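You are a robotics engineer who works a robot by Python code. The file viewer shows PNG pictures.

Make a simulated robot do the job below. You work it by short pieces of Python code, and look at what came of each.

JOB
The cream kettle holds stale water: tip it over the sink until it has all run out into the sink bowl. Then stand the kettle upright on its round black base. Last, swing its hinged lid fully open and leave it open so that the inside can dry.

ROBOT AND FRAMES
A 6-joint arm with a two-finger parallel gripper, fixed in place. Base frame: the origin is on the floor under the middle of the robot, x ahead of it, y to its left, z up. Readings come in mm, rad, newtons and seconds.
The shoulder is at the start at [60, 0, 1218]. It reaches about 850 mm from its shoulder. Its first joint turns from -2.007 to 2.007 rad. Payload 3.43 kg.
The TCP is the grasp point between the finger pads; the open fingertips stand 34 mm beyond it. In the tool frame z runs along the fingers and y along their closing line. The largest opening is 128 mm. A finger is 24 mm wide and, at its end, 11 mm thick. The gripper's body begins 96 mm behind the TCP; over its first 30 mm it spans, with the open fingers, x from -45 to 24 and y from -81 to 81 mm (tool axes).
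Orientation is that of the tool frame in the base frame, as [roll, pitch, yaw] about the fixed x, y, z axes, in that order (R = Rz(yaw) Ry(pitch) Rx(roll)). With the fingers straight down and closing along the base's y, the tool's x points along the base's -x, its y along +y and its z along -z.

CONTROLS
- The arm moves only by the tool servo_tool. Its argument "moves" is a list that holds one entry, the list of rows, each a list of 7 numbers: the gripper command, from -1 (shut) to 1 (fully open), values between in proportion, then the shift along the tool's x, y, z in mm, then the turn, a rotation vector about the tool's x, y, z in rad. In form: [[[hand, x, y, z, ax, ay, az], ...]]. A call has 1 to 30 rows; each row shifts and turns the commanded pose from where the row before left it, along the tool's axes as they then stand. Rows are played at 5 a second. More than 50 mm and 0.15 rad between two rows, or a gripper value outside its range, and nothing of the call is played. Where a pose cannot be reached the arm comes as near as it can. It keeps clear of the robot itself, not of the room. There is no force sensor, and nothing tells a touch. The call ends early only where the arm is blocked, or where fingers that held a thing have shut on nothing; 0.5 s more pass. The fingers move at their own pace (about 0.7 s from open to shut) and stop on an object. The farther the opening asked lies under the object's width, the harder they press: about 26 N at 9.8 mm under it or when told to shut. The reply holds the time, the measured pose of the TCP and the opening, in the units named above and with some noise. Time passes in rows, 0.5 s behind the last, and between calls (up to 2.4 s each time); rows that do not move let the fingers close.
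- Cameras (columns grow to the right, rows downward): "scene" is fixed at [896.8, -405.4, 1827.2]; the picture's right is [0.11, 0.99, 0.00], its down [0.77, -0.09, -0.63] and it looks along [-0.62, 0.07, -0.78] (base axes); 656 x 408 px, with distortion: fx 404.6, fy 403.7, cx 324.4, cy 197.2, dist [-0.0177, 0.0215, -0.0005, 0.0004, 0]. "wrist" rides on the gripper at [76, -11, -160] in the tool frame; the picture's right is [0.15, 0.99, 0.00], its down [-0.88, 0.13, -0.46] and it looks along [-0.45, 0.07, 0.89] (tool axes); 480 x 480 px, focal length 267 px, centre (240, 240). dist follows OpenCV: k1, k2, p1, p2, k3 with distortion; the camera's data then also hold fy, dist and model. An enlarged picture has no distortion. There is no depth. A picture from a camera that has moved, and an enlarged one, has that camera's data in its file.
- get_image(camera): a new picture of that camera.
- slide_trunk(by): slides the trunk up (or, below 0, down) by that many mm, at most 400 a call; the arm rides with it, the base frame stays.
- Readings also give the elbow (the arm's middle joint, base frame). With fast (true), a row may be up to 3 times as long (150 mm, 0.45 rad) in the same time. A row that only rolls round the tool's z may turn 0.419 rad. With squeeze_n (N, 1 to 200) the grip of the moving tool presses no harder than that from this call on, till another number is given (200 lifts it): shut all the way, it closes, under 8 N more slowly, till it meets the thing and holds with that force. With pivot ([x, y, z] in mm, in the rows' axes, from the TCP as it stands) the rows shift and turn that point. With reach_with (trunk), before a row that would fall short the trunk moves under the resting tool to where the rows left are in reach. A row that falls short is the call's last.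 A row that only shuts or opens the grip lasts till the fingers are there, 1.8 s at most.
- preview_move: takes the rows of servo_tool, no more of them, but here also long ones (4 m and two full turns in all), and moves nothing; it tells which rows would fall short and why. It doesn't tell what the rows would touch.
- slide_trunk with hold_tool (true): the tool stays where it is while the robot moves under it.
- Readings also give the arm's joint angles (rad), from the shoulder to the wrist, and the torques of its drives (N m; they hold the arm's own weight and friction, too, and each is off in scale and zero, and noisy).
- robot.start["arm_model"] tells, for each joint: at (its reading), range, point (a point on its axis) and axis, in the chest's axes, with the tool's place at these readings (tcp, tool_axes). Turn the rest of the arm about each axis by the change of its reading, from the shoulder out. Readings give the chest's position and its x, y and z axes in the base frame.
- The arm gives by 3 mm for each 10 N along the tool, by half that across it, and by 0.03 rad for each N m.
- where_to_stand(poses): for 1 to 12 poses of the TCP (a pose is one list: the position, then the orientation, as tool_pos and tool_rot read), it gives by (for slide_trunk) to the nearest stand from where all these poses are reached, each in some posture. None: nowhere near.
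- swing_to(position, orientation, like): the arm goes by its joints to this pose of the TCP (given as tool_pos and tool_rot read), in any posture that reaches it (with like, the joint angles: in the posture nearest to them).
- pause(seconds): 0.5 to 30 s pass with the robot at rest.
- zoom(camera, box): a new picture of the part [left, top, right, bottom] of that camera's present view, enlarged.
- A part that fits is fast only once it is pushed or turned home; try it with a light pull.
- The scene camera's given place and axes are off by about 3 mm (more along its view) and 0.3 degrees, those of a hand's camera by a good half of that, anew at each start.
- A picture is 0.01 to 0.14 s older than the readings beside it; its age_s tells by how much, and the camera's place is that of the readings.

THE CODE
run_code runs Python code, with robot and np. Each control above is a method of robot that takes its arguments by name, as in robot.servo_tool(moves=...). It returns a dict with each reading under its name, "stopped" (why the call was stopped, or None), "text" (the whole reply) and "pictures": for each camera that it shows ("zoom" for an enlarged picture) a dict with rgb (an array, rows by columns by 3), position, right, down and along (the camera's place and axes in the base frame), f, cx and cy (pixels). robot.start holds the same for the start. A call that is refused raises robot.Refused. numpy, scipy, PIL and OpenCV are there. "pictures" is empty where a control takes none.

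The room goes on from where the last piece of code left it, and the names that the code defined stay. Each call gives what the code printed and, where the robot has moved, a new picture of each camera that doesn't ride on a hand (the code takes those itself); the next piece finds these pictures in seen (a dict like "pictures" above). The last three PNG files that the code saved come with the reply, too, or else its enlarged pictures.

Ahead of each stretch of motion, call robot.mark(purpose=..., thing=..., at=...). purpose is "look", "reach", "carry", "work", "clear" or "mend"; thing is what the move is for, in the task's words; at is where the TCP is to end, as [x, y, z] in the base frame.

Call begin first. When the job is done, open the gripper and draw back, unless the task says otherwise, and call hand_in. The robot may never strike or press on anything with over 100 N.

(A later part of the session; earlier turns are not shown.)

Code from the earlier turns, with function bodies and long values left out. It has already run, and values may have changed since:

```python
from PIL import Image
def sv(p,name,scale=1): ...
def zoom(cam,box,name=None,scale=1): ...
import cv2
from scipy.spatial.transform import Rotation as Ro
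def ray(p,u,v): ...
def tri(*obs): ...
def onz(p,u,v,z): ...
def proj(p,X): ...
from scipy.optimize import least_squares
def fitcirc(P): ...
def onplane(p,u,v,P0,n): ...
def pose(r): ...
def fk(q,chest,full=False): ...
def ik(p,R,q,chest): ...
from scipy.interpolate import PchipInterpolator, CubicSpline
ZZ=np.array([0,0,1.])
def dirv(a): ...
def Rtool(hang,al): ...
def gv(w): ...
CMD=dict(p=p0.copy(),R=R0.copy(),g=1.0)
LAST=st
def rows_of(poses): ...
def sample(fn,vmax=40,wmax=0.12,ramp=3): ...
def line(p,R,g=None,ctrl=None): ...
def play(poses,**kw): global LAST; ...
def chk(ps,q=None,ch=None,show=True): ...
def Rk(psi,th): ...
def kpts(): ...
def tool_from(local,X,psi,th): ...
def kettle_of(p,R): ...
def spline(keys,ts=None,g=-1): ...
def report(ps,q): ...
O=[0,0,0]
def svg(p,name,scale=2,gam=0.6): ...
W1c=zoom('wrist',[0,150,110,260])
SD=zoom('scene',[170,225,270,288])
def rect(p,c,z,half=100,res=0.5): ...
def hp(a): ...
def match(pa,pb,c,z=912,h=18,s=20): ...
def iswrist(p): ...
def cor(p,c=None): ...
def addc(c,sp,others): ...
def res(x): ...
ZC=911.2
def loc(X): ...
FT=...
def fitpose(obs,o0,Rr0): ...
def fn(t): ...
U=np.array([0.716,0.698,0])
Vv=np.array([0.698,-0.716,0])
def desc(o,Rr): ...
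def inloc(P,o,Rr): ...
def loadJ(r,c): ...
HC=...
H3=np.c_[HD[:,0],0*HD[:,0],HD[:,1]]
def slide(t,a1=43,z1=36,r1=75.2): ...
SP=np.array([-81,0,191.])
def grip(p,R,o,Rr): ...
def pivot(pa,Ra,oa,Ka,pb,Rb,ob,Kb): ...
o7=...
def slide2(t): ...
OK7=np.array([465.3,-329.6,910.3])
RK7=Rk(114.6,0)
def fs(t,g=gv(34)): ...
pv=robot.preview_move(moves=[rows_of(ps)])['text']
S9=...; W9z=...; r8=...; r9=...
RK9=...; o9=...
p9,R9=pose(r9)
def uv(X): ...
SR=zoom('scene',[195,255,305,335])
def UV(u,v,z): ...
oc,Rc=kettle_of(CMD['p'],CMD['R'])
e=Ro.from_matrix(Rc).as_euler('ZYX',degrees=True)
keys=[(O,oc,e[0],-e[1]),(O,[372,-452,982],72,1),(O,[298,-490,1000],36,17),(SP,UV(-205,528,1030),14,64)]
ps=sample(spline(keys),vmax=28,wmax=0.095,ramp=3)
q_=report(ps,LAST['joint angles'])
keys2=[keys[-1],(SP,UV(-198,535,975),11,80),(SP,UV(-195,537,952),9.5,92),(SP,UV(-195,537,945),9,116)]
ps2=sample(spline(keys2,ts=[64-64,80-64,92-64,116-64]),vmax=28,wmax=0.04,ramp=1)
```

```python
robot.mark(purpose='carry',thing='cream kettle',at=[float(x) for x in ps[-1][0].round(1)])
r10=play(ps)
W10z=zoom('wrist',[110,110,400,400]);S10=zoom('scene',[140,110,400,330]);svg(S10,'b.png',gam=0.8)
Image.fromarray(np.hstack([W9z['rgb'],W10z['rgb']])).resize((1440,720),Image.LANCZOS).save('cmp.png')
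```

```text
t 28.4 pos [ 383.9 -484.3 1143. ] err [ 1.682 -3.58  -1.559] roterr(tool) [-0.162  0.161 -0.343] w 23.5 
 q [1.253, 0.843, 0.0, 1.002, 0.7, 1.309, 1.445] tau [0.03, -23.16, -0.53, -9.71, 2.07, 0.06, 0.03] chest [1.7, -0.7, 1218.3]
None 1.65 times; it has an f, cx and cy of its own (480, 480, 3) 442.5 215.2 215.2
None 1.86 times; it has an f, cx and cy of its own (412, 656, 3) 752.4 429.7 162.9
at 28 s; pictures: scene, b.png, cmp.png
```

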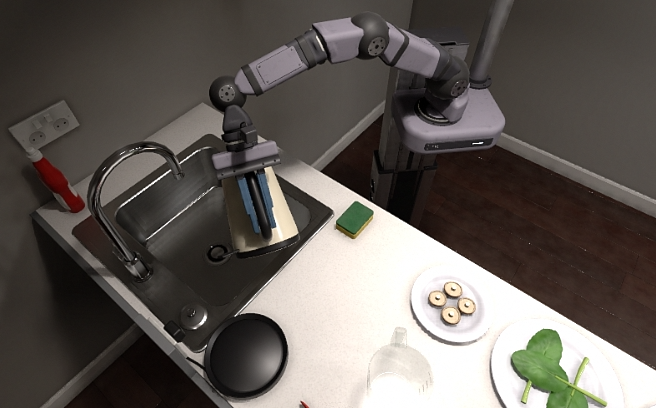

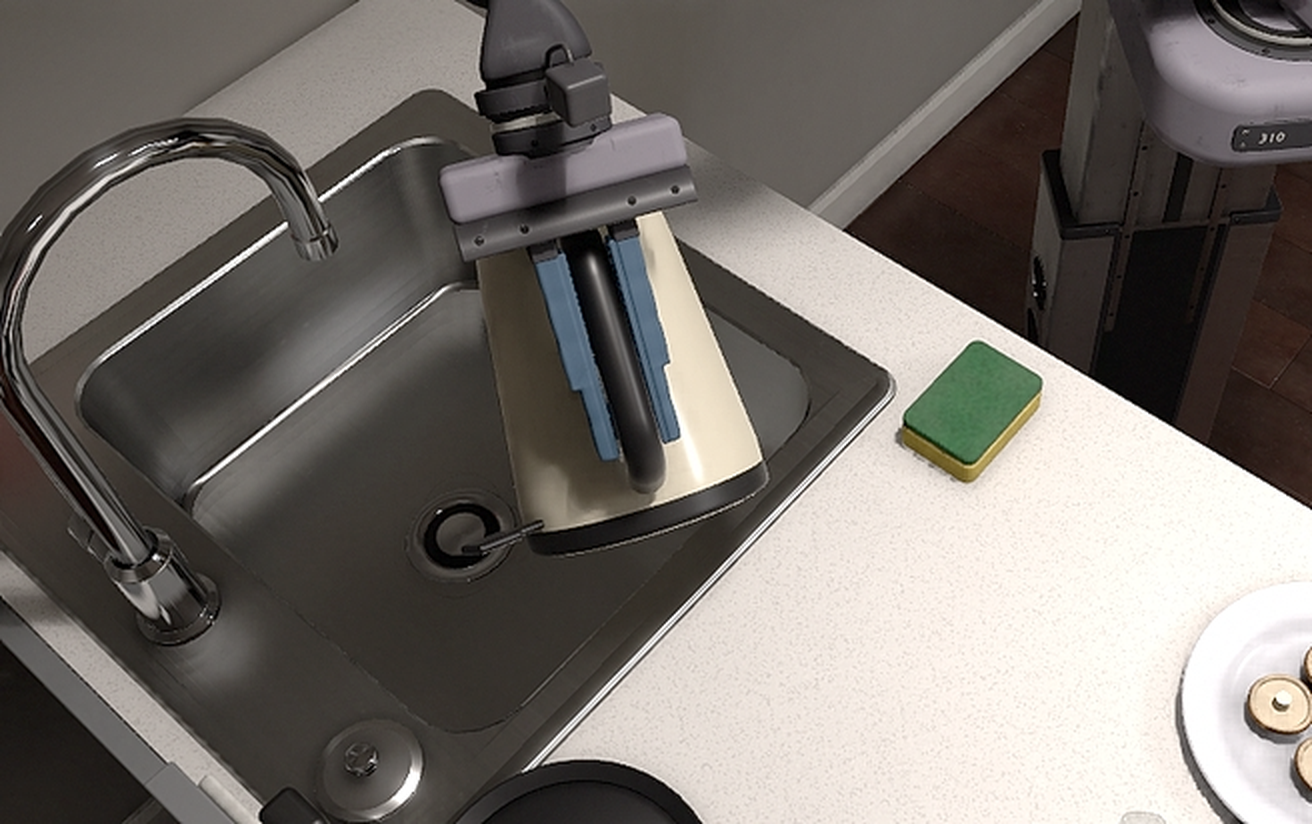

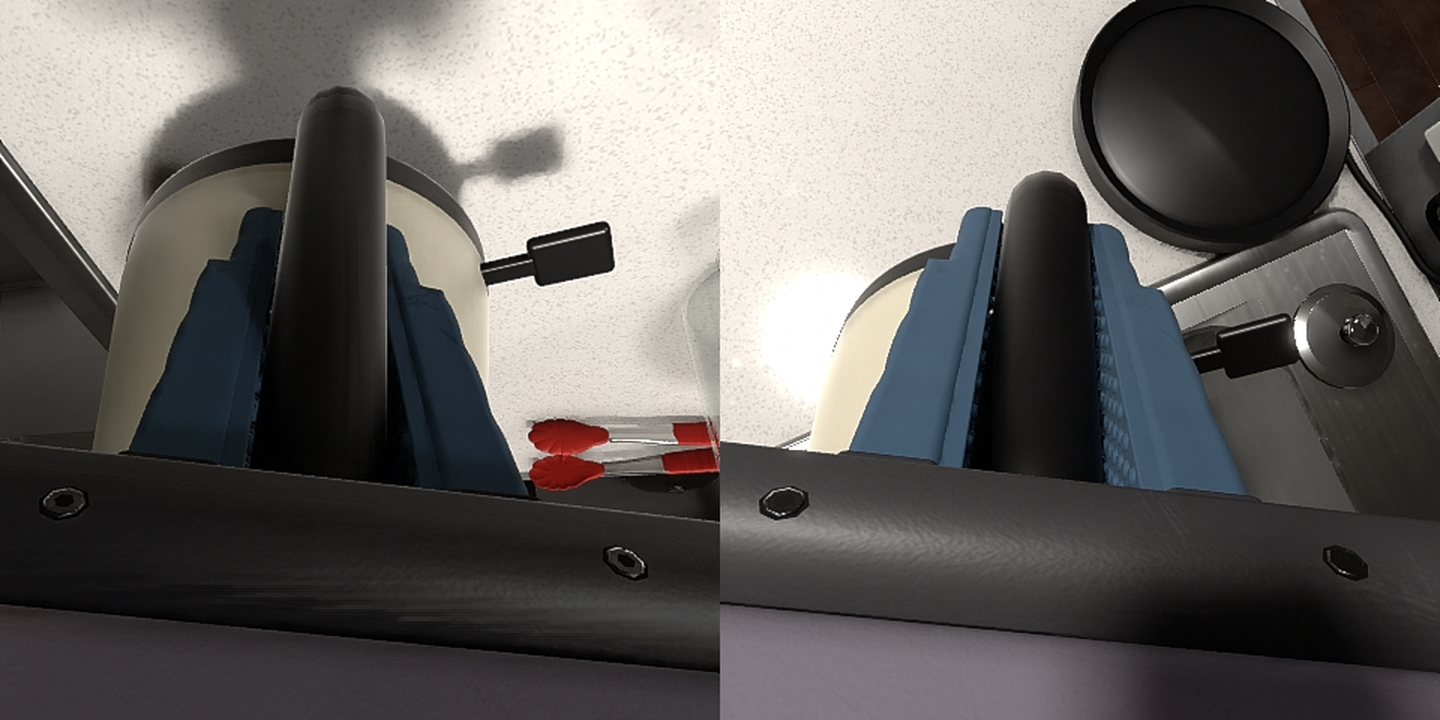

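```python
S10b=zoom('scene',[205,135,305,265]);svg(S10b,'a.png',gam=0.7)
S10c=zoom('scene',[210,205,310,268]);svg(S10c,'b.png',gam=0.6)
W10b=zoom('wrist',[140,160,360,380]);svg(W10b,'c.png',gam=0.6)
W10B=zoom('wrist',[245,95,370,220])
```

```text
None 3.15 times; it has an f, cx and cy of its own (412, 656, 3) 1275.8 547.2 196.7
None 6.50 times; it has an f, cx and cy of its own (412, 656, 3) 2629.3 747.1 -50.7
None 2.18 times; it has an f, cx and cy of its own (480, 480, 3) 583.3 218.2 174.5
None 3.84 times; it has an f, cx and cy of its own (480, 480, 3) 1026.6 -19.2 556.8
at 28 s; pictures: a.png, b.png, c.png
```

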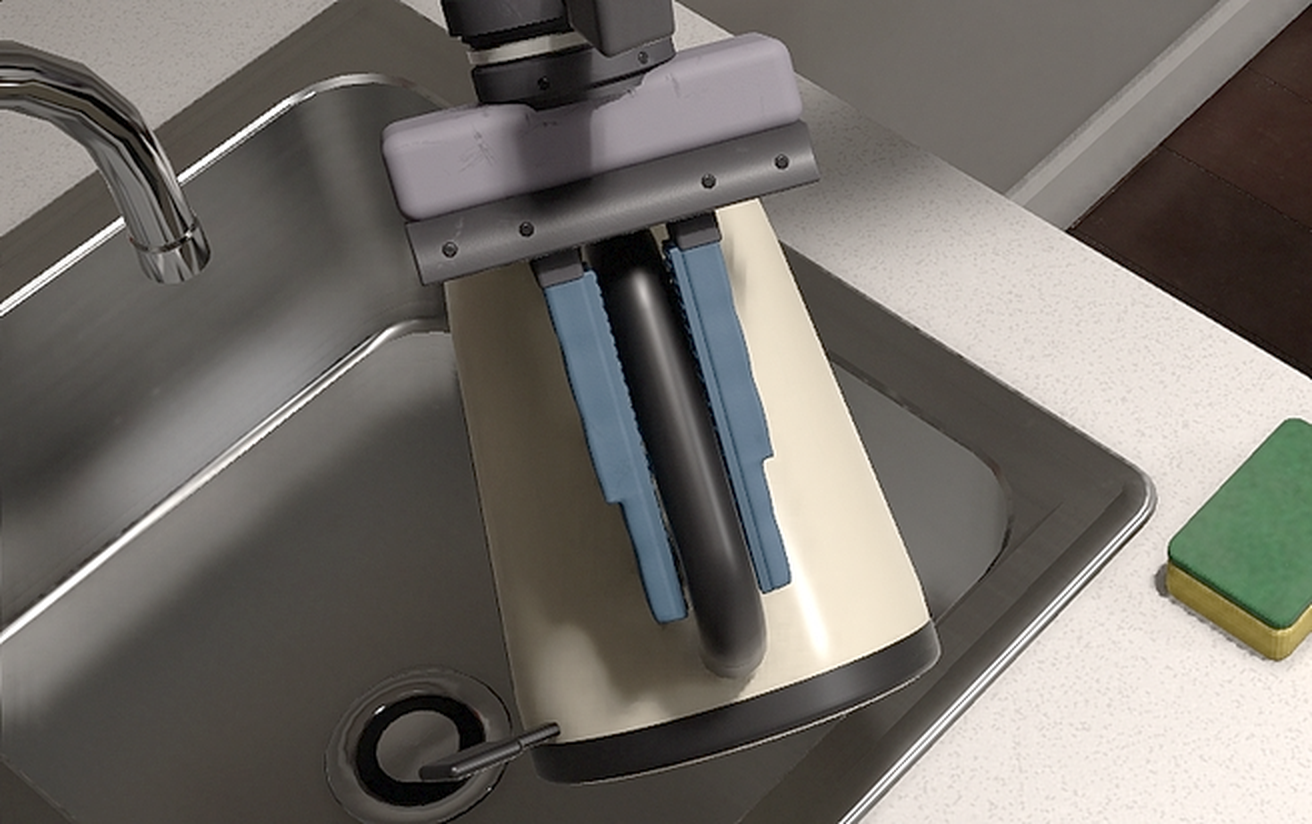

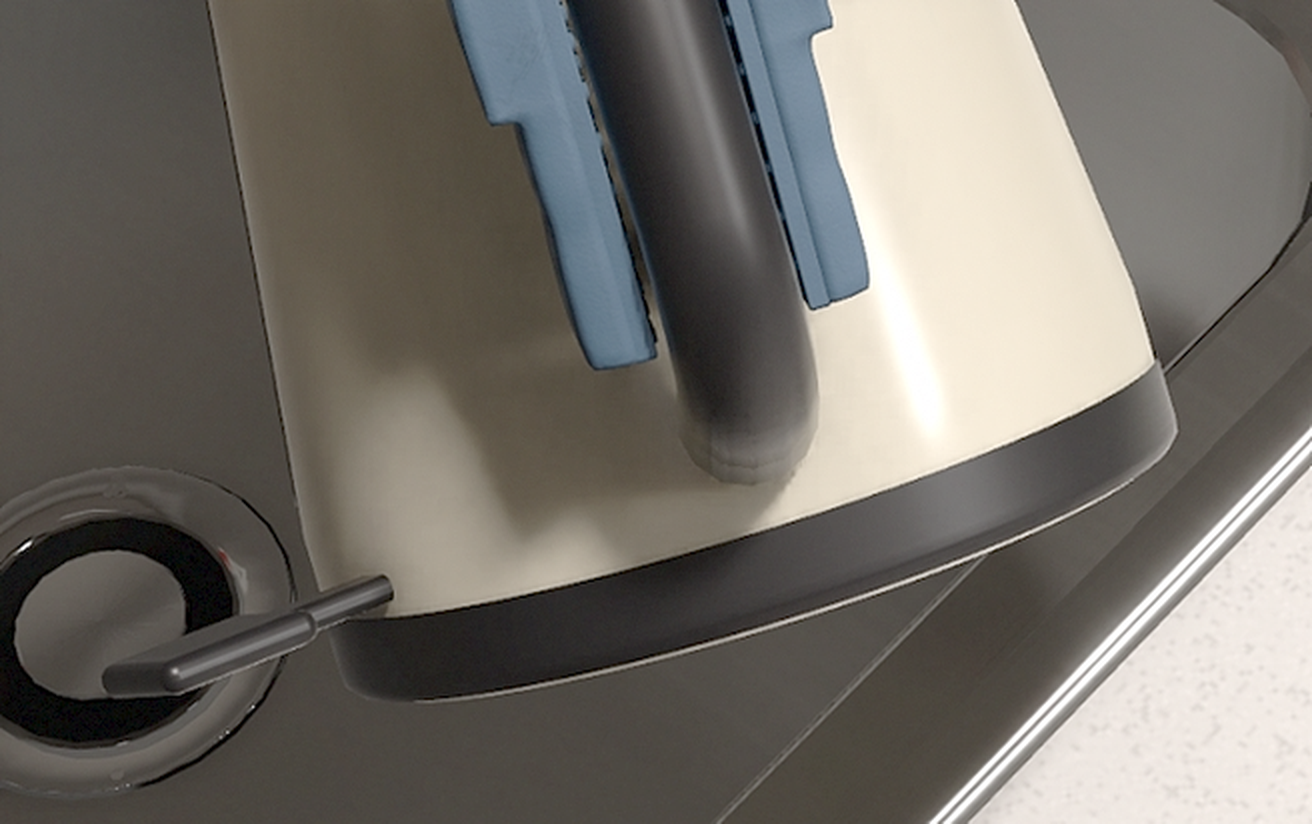

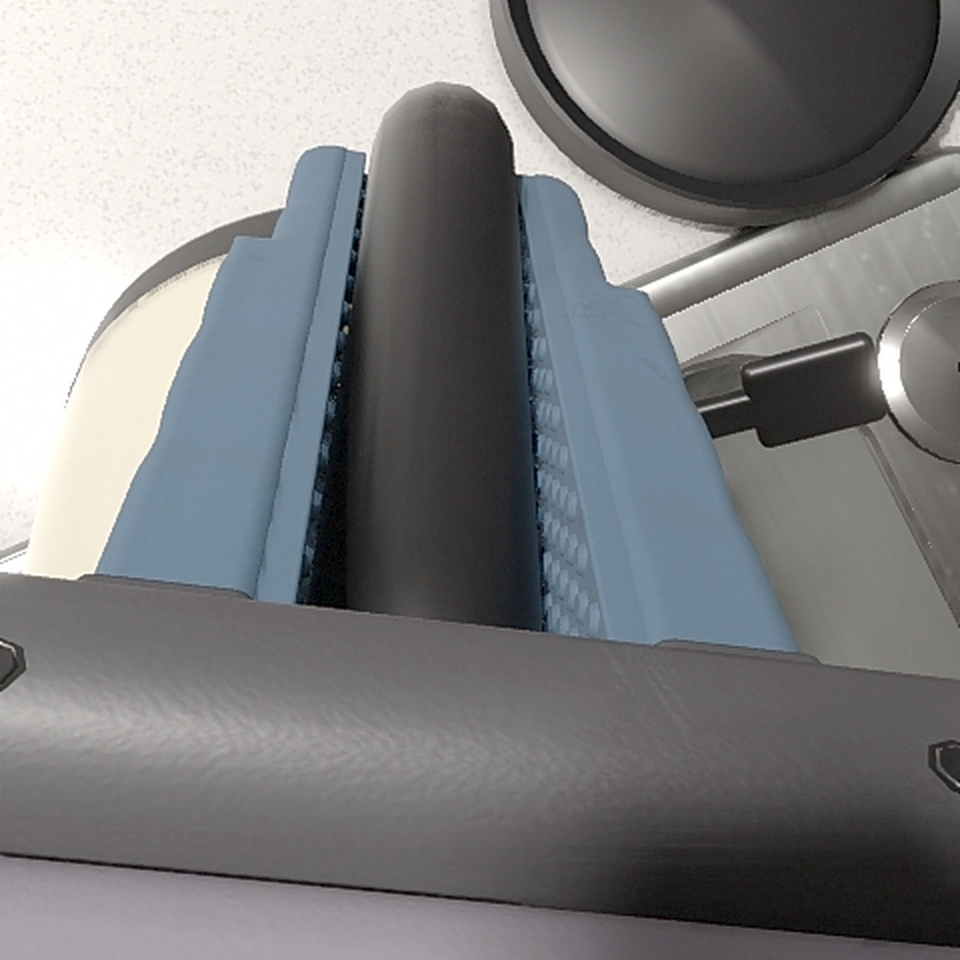

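```python
th_=np.linspace(0,2*np.pi,1500);RING=np.c_[76.6*np.cos(th_),76.6*np.sin(th_),14.8+0*th_]
def fitpose2(obs,rings,o0,Rr0,tool=None):
    def f(x):
        Rr=Rr0@Ro.from_rotvec(x[3:]*1e-2).as_matrix();o=o0+x[:3];out=[]
        for P,k,u,v in obs:
            a,d=ray(cor(P),u,v);out+=list(np.cross(o+Rr@FT[k]-a,d))
        for P,u,v in rings:
            a,d=ray(cor(P),u,v);C=o+RING@Rr.T;D=np.linalg.norm(np.cross(C-a,d),axis=1);D[((RING*[1,1,0])@Rr.T)@d>15]=99;out.append(D.min())
        if tool is not None:
            p,R=tool;out+=[60*Rr[:,0]@R[:,1],100*Rr[:,2]@R[:,1],(o+Rr@[122,0,130]-p)@R[:,1]]
        return np.array(out)
    s=least_squares(f,np.zeros(6),diff_step=None);print('res',s.fun.round(1))
    return o0+s.x[:3],Rr0@Ro.from_rotvec(s.x[3:]*1e-2).as_matrix()
p10,R10=pose(r10);og,Rg=kettle_of(p10,R10);Rg2=Rg@Ro.from_euler('y',12,degrees=True).as_matrix();og2=og+(Rg-Rg2)@[121,0,163]
o10,RK10=fitpose2([(W10b,'sw1',866/2,338/2),(W10b,'sw2',885/2,413/2),(S10c,'sw1',172/2,670/2),(S10c,'sw2',106/2,672/2)],
  [(S10c,u/2,v/2) for u,v in [(420,615),(600,578),(800,522),(1000,449),(1130,384)]]+[(W10b,u/2,v/2) for u,v in [(215,257),(160,285),(110,325)]],og2,Rg2,(p10,R10))
desc(o10,RK10);grip(p10,R10,o10,RK10);pivot(p9,R9,o9,RK9,p10,R10,o10,RK10)
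def hin(p,R,o,Rr): print('handle in tool',[(R.T@(o+Rr@[a,0,b]-p))[[0,2]].round(1).tolist() for a,b in HC])
hin(p9,R9,o9,RK9);hin(p10,R10,o10,RK10)
print('edge',uv(o10+RK10@[-77,0,0]),'spout',uv(o10+RK10@SP))
print('tau',np.array(r10['joint torques'])[[1,3,4,5]],'hand',loadJ(r10,p10-R10[:,2]*130)[[1,3,4,5]],'com',loadJ(r10,o10+RK10@[8,0,75])[[1,3,4,5]])
```

```text
res [ 0.4  0.1  0.1 -0.2 -0.1  0.   0.3 -0.4 -0.1  0.3  0.2 -0.3  0.2  0.4  0.1  0.   0.3  0.2  0.1  0.2  1.   1.2 -1.1]
origin [ 376.455 -482.21  1001.717] psi 13.1 tilt 49.0 roll 1.3 front z 944.3758302076512 back z 1059.0581517976004
tcp in kettle [111.044  -1.778  87.674] tip corner [93.094 -2.459 56.411] alpha 10.421208287838708
pivot r,z [121.303 153.476] tool [ -1.802   0.342 -66.591]
handle in tool [[8.4, 59.4], [37.8, 31.8], [36.8, 2.5], [20.5, -25.3], [0.8, -61.7], [-13.1, -77.3], [-35.4, -79.9], [-65.4, -57.5]]
handle in tool [[-25.1, 57.6], [10.6, 38.8], [17.3, 10.2], [8.8, -20.9], [-0.6, -61.1], [-9.9, -79.9], [-30.7, -88.2], [-65.6, -74.5]]
edge [-110.3  581.9  943.6] spout [-238.   509.6 1065.9]
tau [-23.16  -9.71   2.07   0.06] hand [-0.554 -0.309  0.071  0.007] com [-0.553 -0.308  0.094  0.012]
at 28 s; pictures: none, as the robot has not moved
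```

```python
PINT=np.array([-1.8,0,-66.6]);PINK=np.array([121.3,0,153.5])
def toolpin(pin,psi,beta):  # beta: kettle tilt minus alpha
    R=Rk(psi,beta)@Rtool(0,0);return np.array(pin)-R@PINT,R
pc=CMD['p']+CMD['R']@PINT;print(uv(pc),uv(p10+R10@PINT))
def pinpath(V,ts=None):
    V=np.array(V,float);f=PchipInterpolator(np.linspace(0,1,len(V)) if ts is None else np.array(ts)/ts[-1],V)
    def fn(t):
        v=f(t);return (*toolpin(v[:3],v[3],v[4]),-1)
    return fn
Va=np.r_[pc,14,64-25.6];Vb=np.r_[UV(-95,584,1177),12,57]
ps=sample(pinpath([Va,Vb]),vmax=15,wmax=0.05,ramp=1)
robot.mark(purpose='work',thing='cream kettle',at=[float(x) for x in ps[-1][0].round(1)])
r11=play(ps)
W11b=zoom('wrist',[140,160,360,380]);S11=zoom('scene',[195,140,315,280]);svg(S11,'a.png',gam=0.7)
Image.fromarray(np.hstack([W10b['rgb'],W11b['rgb']])).resize((1440,720),Image.LANCZOS).save('cmp.png')
```

```text
[ -98.8  589.4 1195.6] [-100.1  592.9 1194. ]
t 31.1 pos [ 394.8 -472.4 1141.9] err [-0.406  0.237 -0.337] roterr(tool) [-0.017  0.181  0.107] w 23.5 
 q [1.326, 0.85, 0.0, 1.203, 1.063, 1.29, 1.175] tau [-0.96, -22.36, -0.53, -9.54, 2.78, 1.16, 0.11] chest [1.6, -0.3, 1218.3]
None 2.18 times; it has an f, cx and cy of its own (480, 480, 3) 583.3 218.2 174.5
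None 2.93 times; it has an f, cx and cy of its own (412, 656, 3) 1184.6 531.6 167.9
at 31 s; pictures: scene, a.png, cmp.png
```

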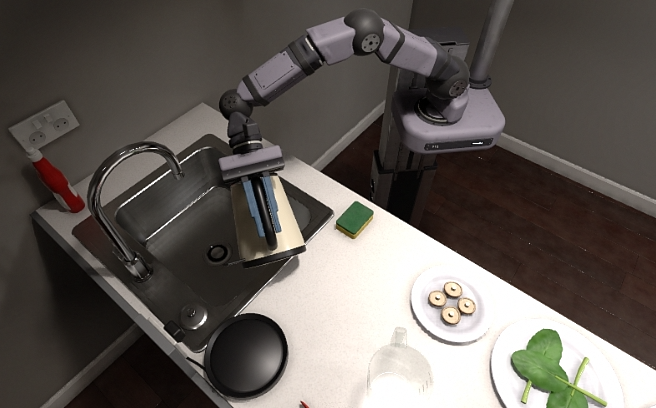

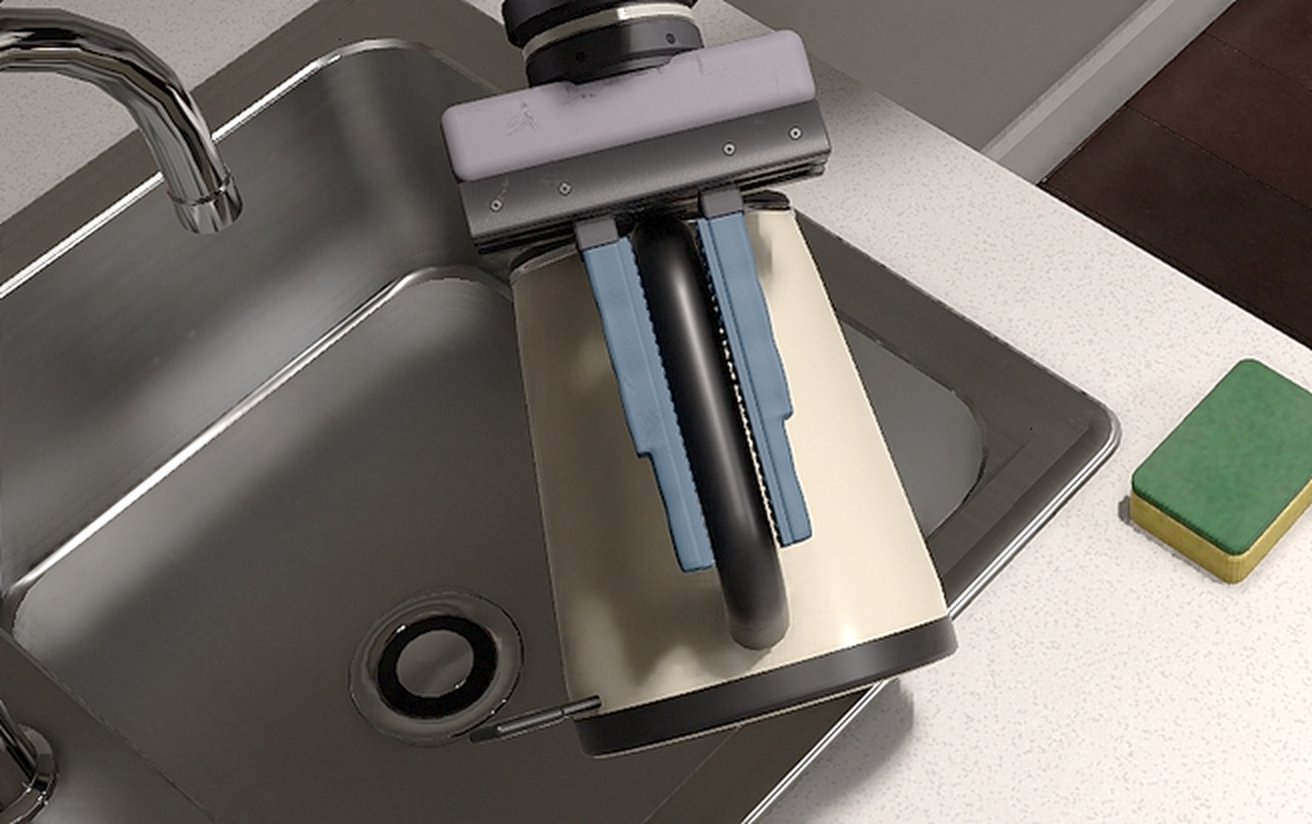

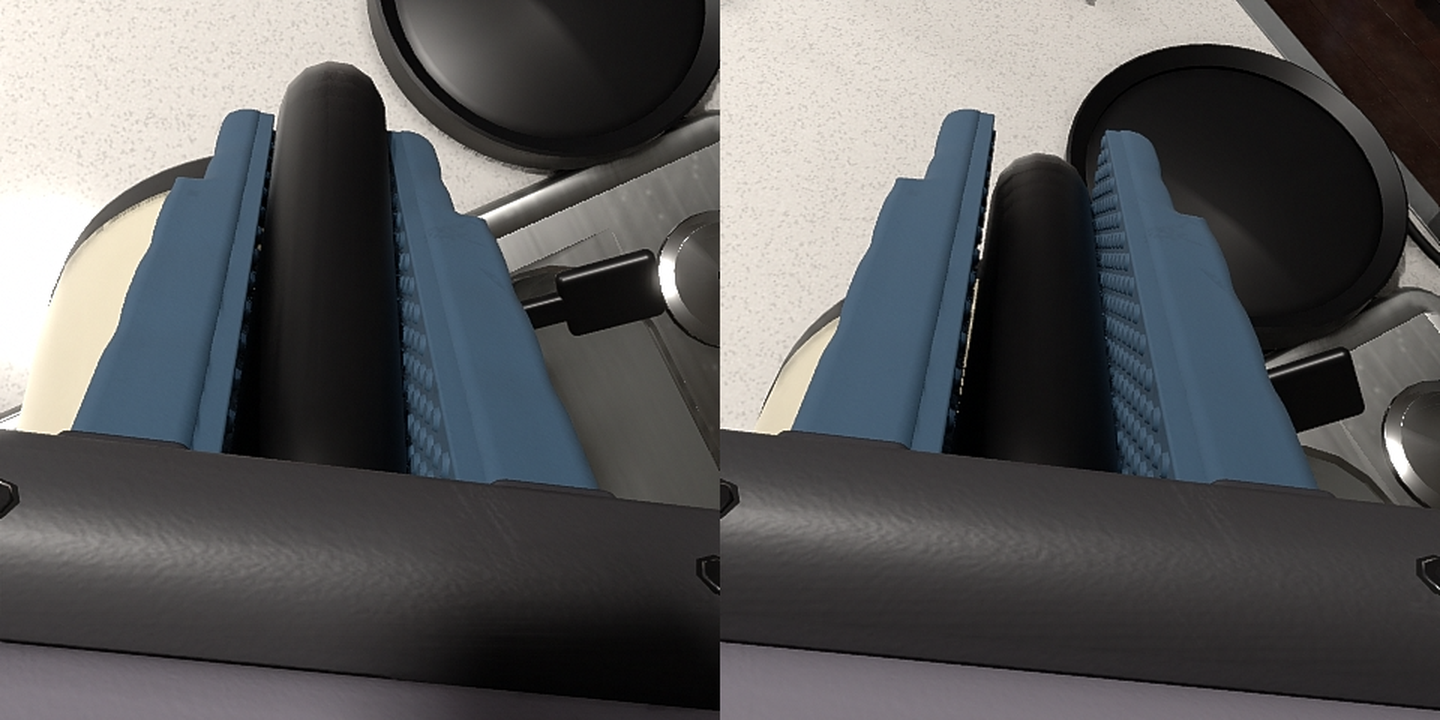

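```python
p11,R11=pose(r11)
Rg=Rk(12,54);og=p11+R11@PINT-Rg@PINK
o11,RK11=fitpose2([(W11b,'sw1',(1346-720)/1.5,352/1.5),(W11b,'sw2',(1362-720)/1.5,409/1.5),(S11,'sw1',490/2,730/2),(S11,'sw2',472/2,734/2)],
  [(S11,u/2,v/2) for u,v in [(620,711),(700,689),(800,660),(900,630)]]+[(W11b,(u-720)/1.5,v/1.5) for u,v in [(835,321),(795,352)]],og,Rg,(p11,R11))
desc(o11,RK11);grip(p11,R11,o11,RK11);pivot(p10,R10,o10,RK10,p11,R11,o11,RK11);hin(p11,R11,o11,RK11)
print('edge',uv(o11+RK11@[-77,0,0]),'spout',uv(o11+RK11@SP))
print('tau',np.array(r11['joint torques'])[[1,3,4,5]],'hand',loadJ(r11,p11-R11[:,2]*130)[[1,3,4,5]],'com',loadJ(r11,o11+RK11@[-3,0,50])[[1,3,4,5]])
a=zoom('scene',[228,160,288,198]);svg(a,'a.png',gam=0.45)
a=zoom('scene',[215,220,315,283]);svg(a,'b.png',gam=0.6);S11c=a
```

```text
res [-0.1  0.2 -0.1 -0.1  0.3 -0.2 -1.8 -1.7  1.4  1.  -0.6 -0.5  0.4  0.4  0.5  0.6  0.1  0.6  0.8  0.5  1.1]
origin [ 400.356 -469.877  981.417] psi 10.4 tilt 57.7 roll 1.6 front z 917.1507869519702 back z 1045.6827676086634
tcp in kettle [132.545   1.071  90.68 ] tip corner [120.211   0.742  56.801] alpha 0.5651256989729724
pivot r,z [104.261 213.991] tool [ -29.519   -0.338 -123.02 ]
handle in tool [[-56.1, 55.7], [-17.7, 43.3], [-6.2, 16.2], [-9.2, -15.8], [-11.6, -57.1], [-17.6, -77.1], [-36.6, -89.0], [-73.4, -81.4]]
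edge [-75.5 593.  916.3] spout [-214.3  506.3 1014.8]
tau [-22.36  -9.54   2.78   1.16] hand [-0.535 -0.289  0.088  0.038] com [-0.536 -0.29   0.151  0.067]
None 10.80 times; it has an f, cx and cy of its own (412, 656, 3) 4368.8 1045.7 402.4
None 6.50 times; it has an f, cx and cy of its own (412, 656, 3) 2629.3 714.7 -148.7
at 31 s; pictures: a.png, b.png
```

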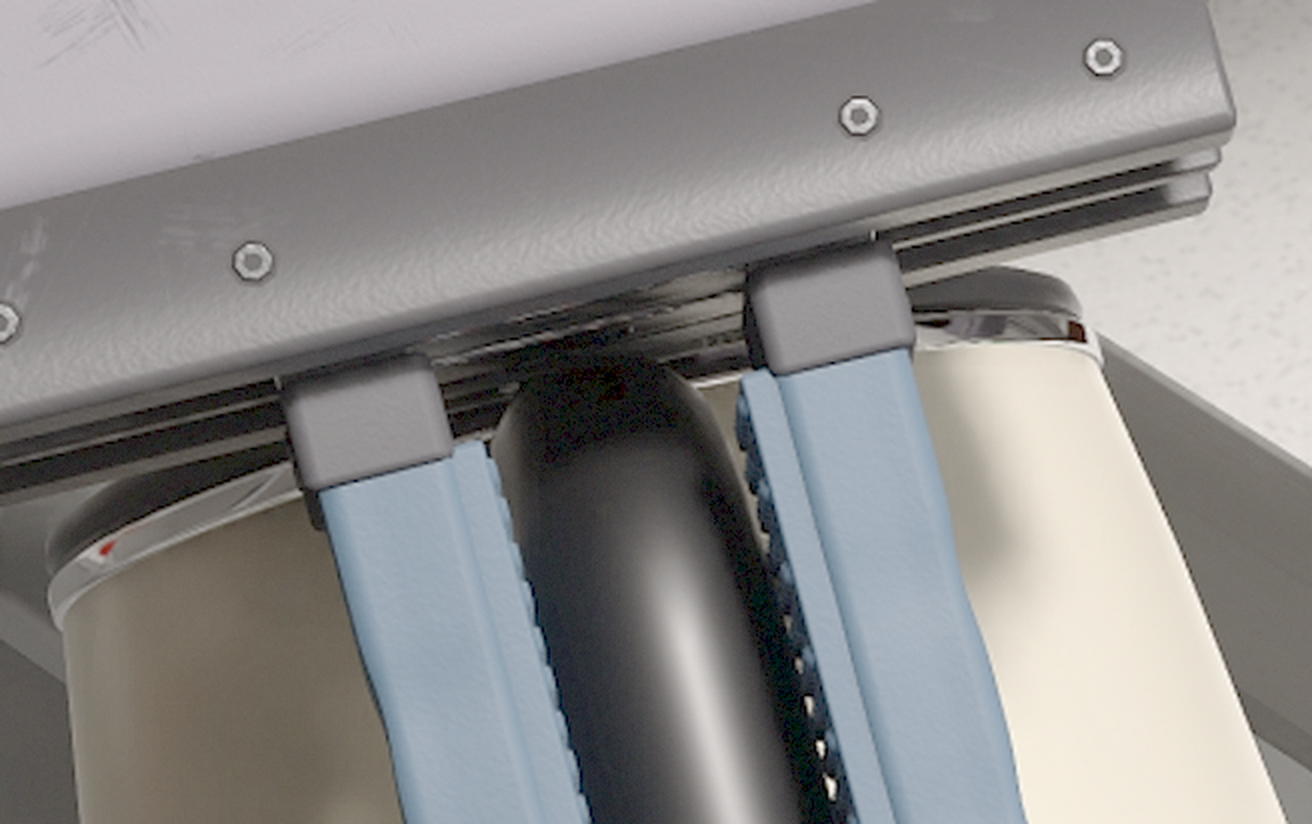

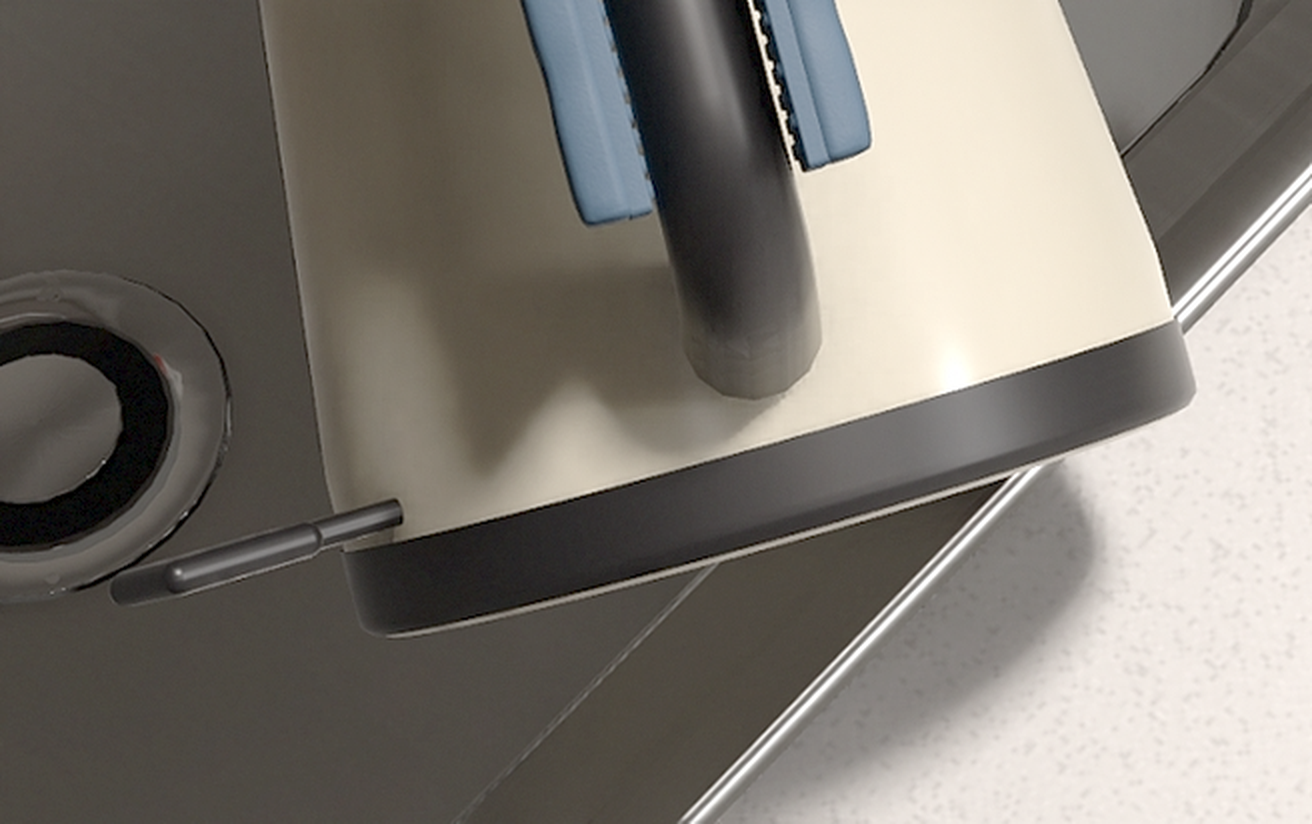

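```python
W11s=zoom('wrist',[290,245,370,325]);svg(W11s,'a.png')
o11,RK11=fitpose2([(W11b,'sw1',(1346-720)/1.5,352/1.5),(W11b,'sw2',(1362-720)/1.5,409/1.5),(S11c,'sw1',173/2,569/2),(S11c,'sw2',112/2,583/2)],
  [(S11c,u/2,v/2) for u,v in [(420,538),(600,489),(800,432),(1000,372),(1150,327)]]+[(W11b,(u-720)/1.5,v/1.5) for u,v in [(835,321),(795,352)]],o11,RK11,(p11,R11))
desc(o11,RK11);grip(p11,R11,o11,RK11);pivot(p10,R10,o10,RK10,p11,R11,o11,RK11);hin(p11,R11,o11,RK11)
print('edge',uv(o11+RK11@[-77,0,0]),'spout',uv(o11+RK11@SP))
def overlay(P,o,Rr,name,scale=2,gam=0.6):
    a=(255*(P['rgb']/255.)**gam).astype('uint8');a=cv2.resize(a,None,fx=scale,fy=scale,interpolation=cv2.INTER_CUBIC)
    for X,c in [(RING[::12],(255,0,0)),(RING[::12]*[1,1,0],(255,128,0)),(RING[::12]*[59/76.6,59/76.6,194/14.8],(255,0,0)),(H3[::5]+[0,11,0],(0,255,0)),(H3[::5]-[0,11,0],(0,255,0)),(np.array(list(FT.values())),(255,255,0))]:
        for u,v in proj(cor(P),o+X@Rr.T)*scale: cv2.circle(a,(int(u),int(v)),2,c,-1)
    Image.fromarray(a).save(name)
overlay(S11,o11,RK11,'b.png');overlay(W11b,o11,RK11,'c.png')
```

```text
None 6.00 times; it has an f, cx and cy of its own (480, 480, 3) 1604.1 -300.0 -30.0
res [-0.4  0.2 -0.3 -0.2  0.2 -0.2  0.1 -1.2  0.2  0.  -0.7  0.1  0.3  0.4  0.3  0.4  0.   0.1  0.6  0.6  0.6  0.5]
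origin [ 399.254 -469.729  981.888] psi 10.8 tilt 57.4 roll 1.4 front z 917.8603452674064 back z 1045.9157921596768
tcp in kettle [132.179   0.368  90.33 ] tip corner [120.045   0.033  56.379] alpha 0.22611704851773798
pivot r,z [106.629 207.541] tool [ -26.022   -0.378 -117.104]
handle in tool [[-56.1, 55.1], [-17.6, 42.8], [-5.9, 15.9], [-8.7, -16.2], [-10.9, -57.5], [-16.8, -77.6], [-35.7, -89.5], [-72.5, -82.2]]
edge [-76.6 592.1 917. ] spout [-215.1  506.  1016.5]
at 31 s; pictures: a.png, b.png, c.png
```

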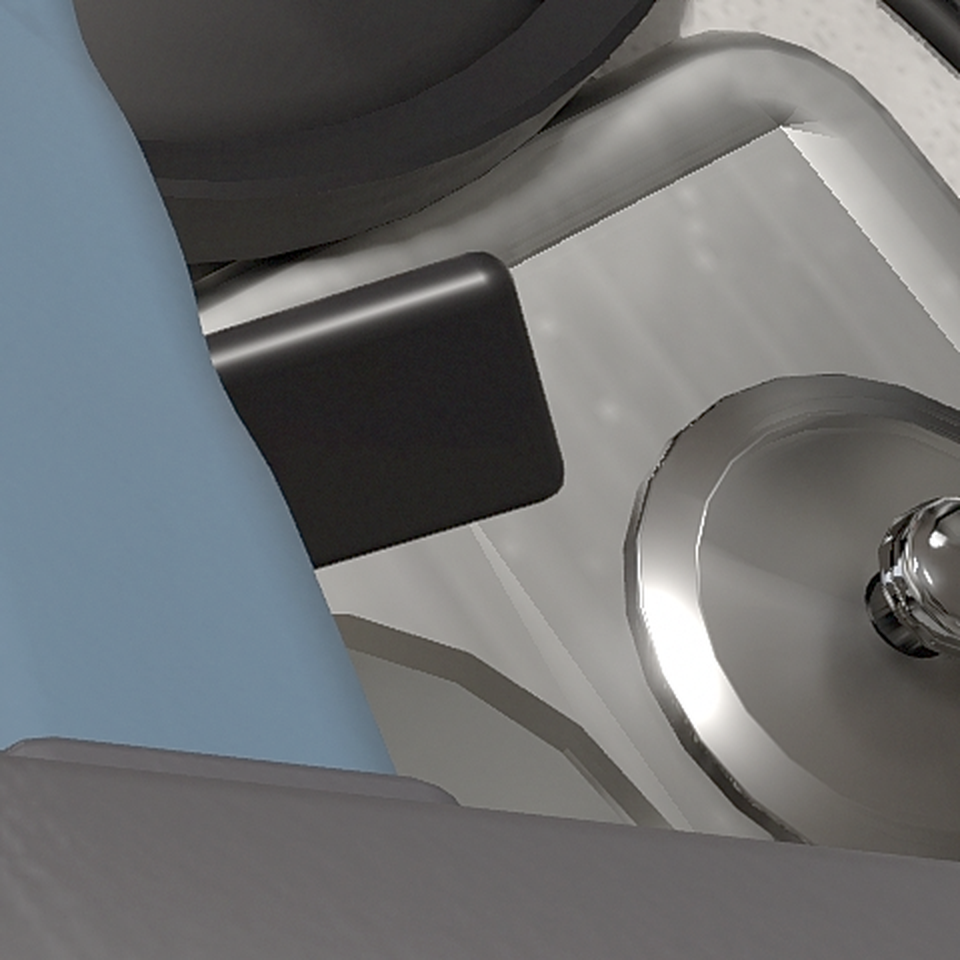

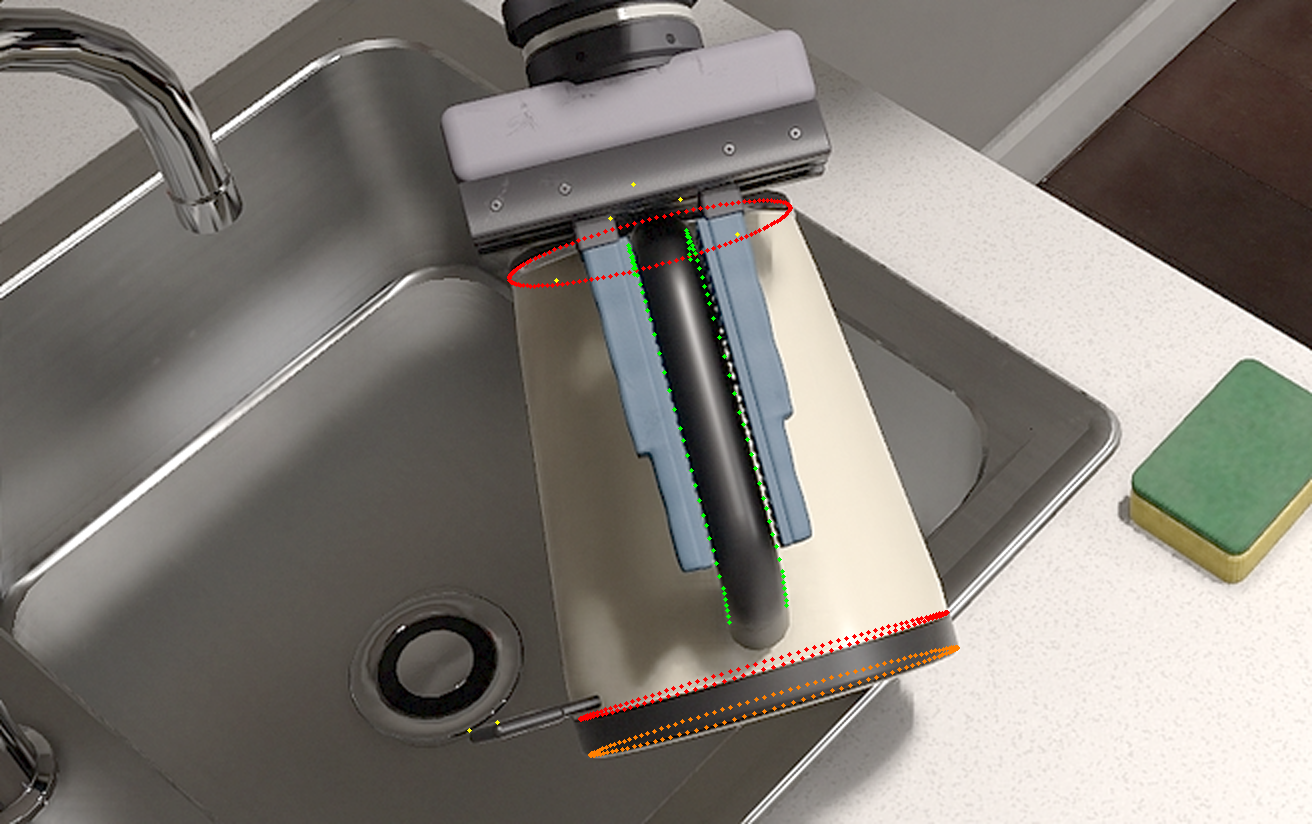

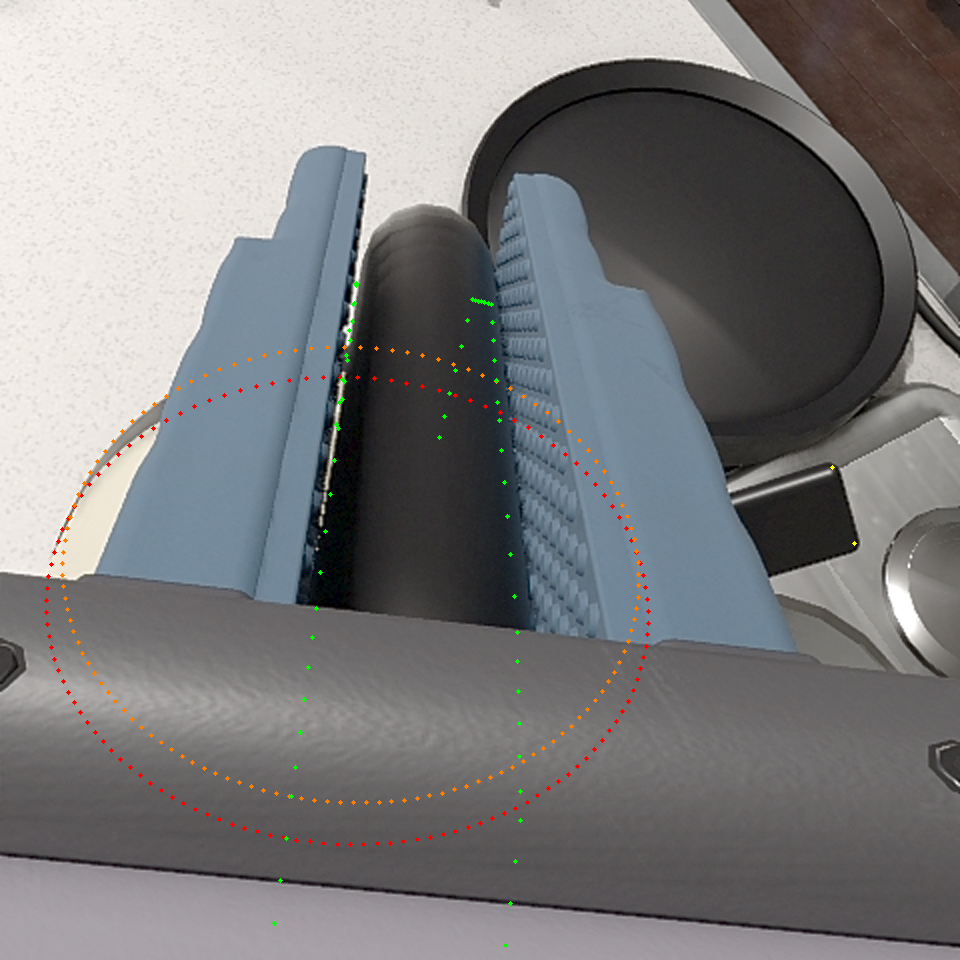

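```python
Ec=o11+RK11@[-77,0,0];Et=UV(-20,622,911)
d=Et-Ec;pa=CMD['p'].copy();Rn=CMD['R'].copy()
P=np.array([pa,pa+d*[.25,.25,0]+ZZ*8,pa+d*[.85,.85,0]+ZZ*5,pa+d,pa+d-Rn[:,0]*17])
f_=PchipInterpolator([0,.22,.55,.73,1],P);ts=np.array([.06,.15,.27,.4,.53,.64,.73,.81,.88,.95,1])
ps=[(f_(t),Rn,-1) for t in ts]
robot.mark(purpose='work',thing='cream kettle',at=[float(x) for x in ps[-1][0].round(1)])
r12=play(ps)
W12b=zoom('wrist',[140,160,360,380]);S12c=zoom('scene',[220,245,330,314]);svg(S12c,'a.png',gam=0.6)
Image.fromarray(np.hstack([W11b['rgb'],W12b['rgb']])).resize((1440,720),Image.LANCZOS).save('cmp.png')
```

```text
t 33.7 pos [ 443.6 -456.2 1129.1] err [-3.88   0.175  7.139] roterr(tool) [-0.361 -1.307 -0.248] w 23.5 
 q [1.222, 0.862, 0.0, 1.206, 1.079, 1.187, 1.21] tau [-1.32, -12.01, -0.52, -4.15, 0.05, -0.04, 0.13] chest [-0.6, 1.4, 1217.4]
None 2.18 times; it has an f, cx and cy of its own (480, 480, 3) 583.3 218.2 174.5
None 5.93 times; it has an f, cx and cy of its own (412, 656, 3) 2397.8 621.6 -284.1
at 34 s; pictures: scene, a.png, cmp.png
```

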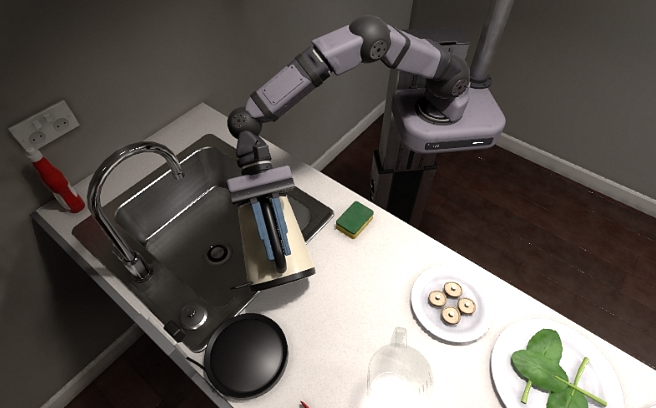

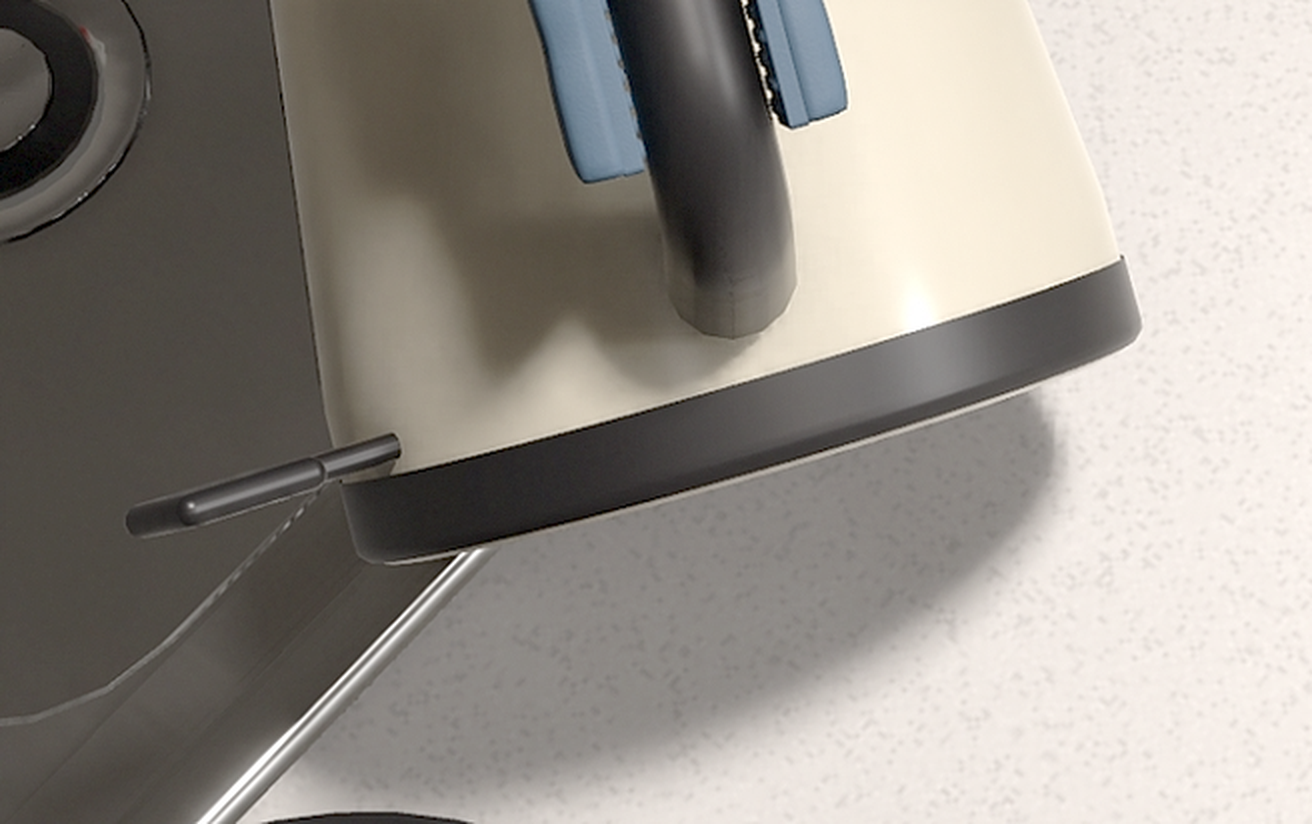

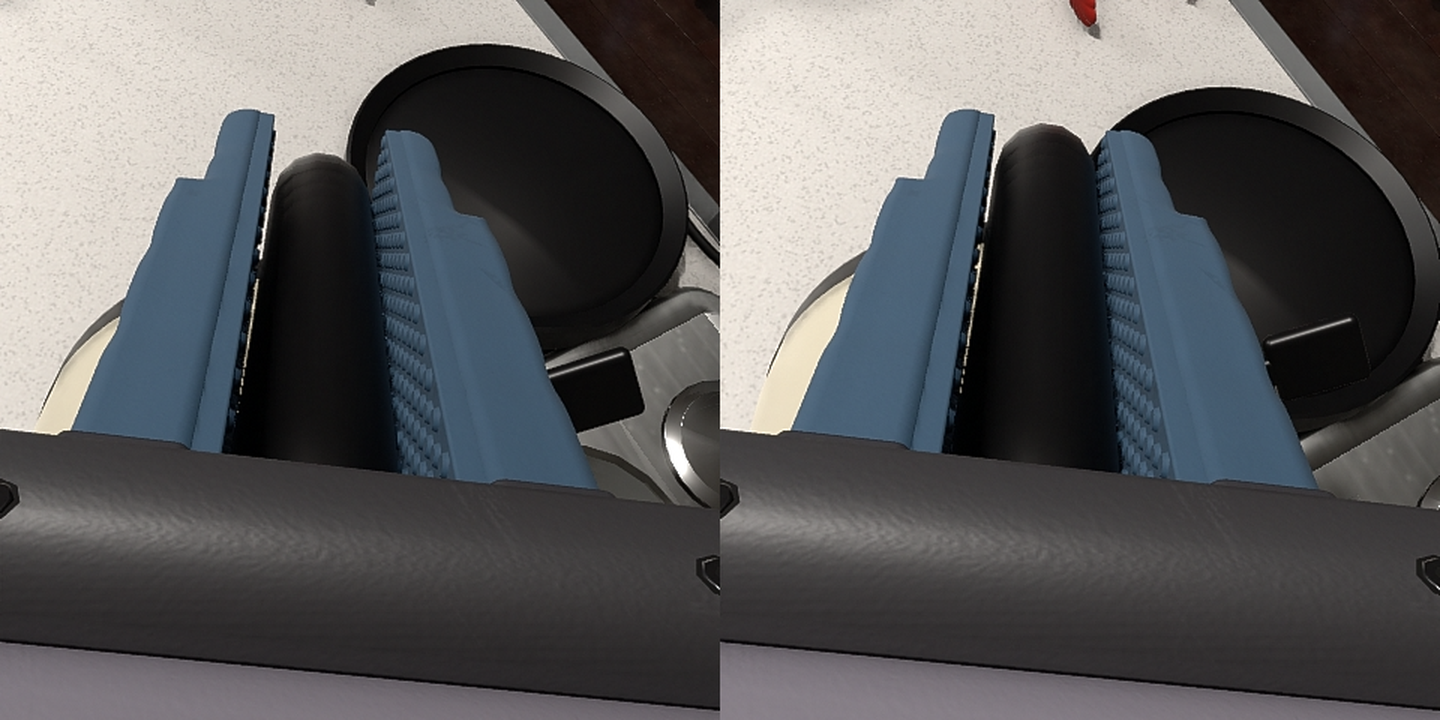

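```python
p12,R12=pose(r12)
o12,RK12=fitpose2([(W12b,'sw1',(1353-720)/1.5,321/1.5),(W12b,'sw2',(1367-720)/1.5,376/1.5),(S12c,'sw1',185/2,503/2),(S12c,'sw2',127/2,513/2)],
  [(S12c,u/2,v/2) for u,v in [(420,469),(600,420),(800,358),(1000,296),(1100,266)]]+[(W12b,(u-720)/1.5,v/1.5) for u,v in [(850,277),(810,301)]],o11+d,RK11,(p12,R12))
desc(o12,RK12);grip(p12,R12,o12,RK12);hin(p12,R12,o12,RK12)
print('edge',uv(o12+RK12@[-77,0,0]),'spout',uv(o12+RK12@SP),'pin in tool',R12.T@(o12+RK12@PINK-p12))
print('tau',np.array(r12['joint torques'])[[1,3,4,5]],'hand',loadJ(r12,p12-R12[:,2]*130)[[1,3,4,5]],'com',loadJ(r12,o12+RK12@[-3,0,50])[[1,3,4,5]])
```

```text
res [-0.4  0.5 -0.4 -0.3  0.4 -0.3 -0.1 -1.8  0.4 -0.1 -0.7  0.2  0.2  0.1  0.7  0.7  0.1  0.1  0.9  0.9  0.7  1. ]
origin [ 458.401 -452.579  975.484] psi 10.9 tilt 60.5 roll 1.0 front z 909.3236526244234 back z 1041.6436114479122
tcp in kettle [126.238   0.803  88.846] tip corner [111.42    0.37   55.979] alpha 4.826953615314722
handle in tool [[-45.7, 57.4], [-8.3, 42.1], [1.2, 14.3], [-4.2, -17.5], [-9.7, -58.4], [-17.2, -78.0], [-37.0, -88.3], [-73.1, -78.1]]
edge [-19.3 623.2 908.5] spout [-161.6  533.4  999. ] pin in tool [-10.377   1.17  -64.001]
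tau [-12.01  -4.15   0.05  -0.04] hand [-0.546 -0.297  0.086  0.035] com [-0.557 -0.309  0.154  0.062]
at 34 s; pictures: none, as the robot has not moved
```

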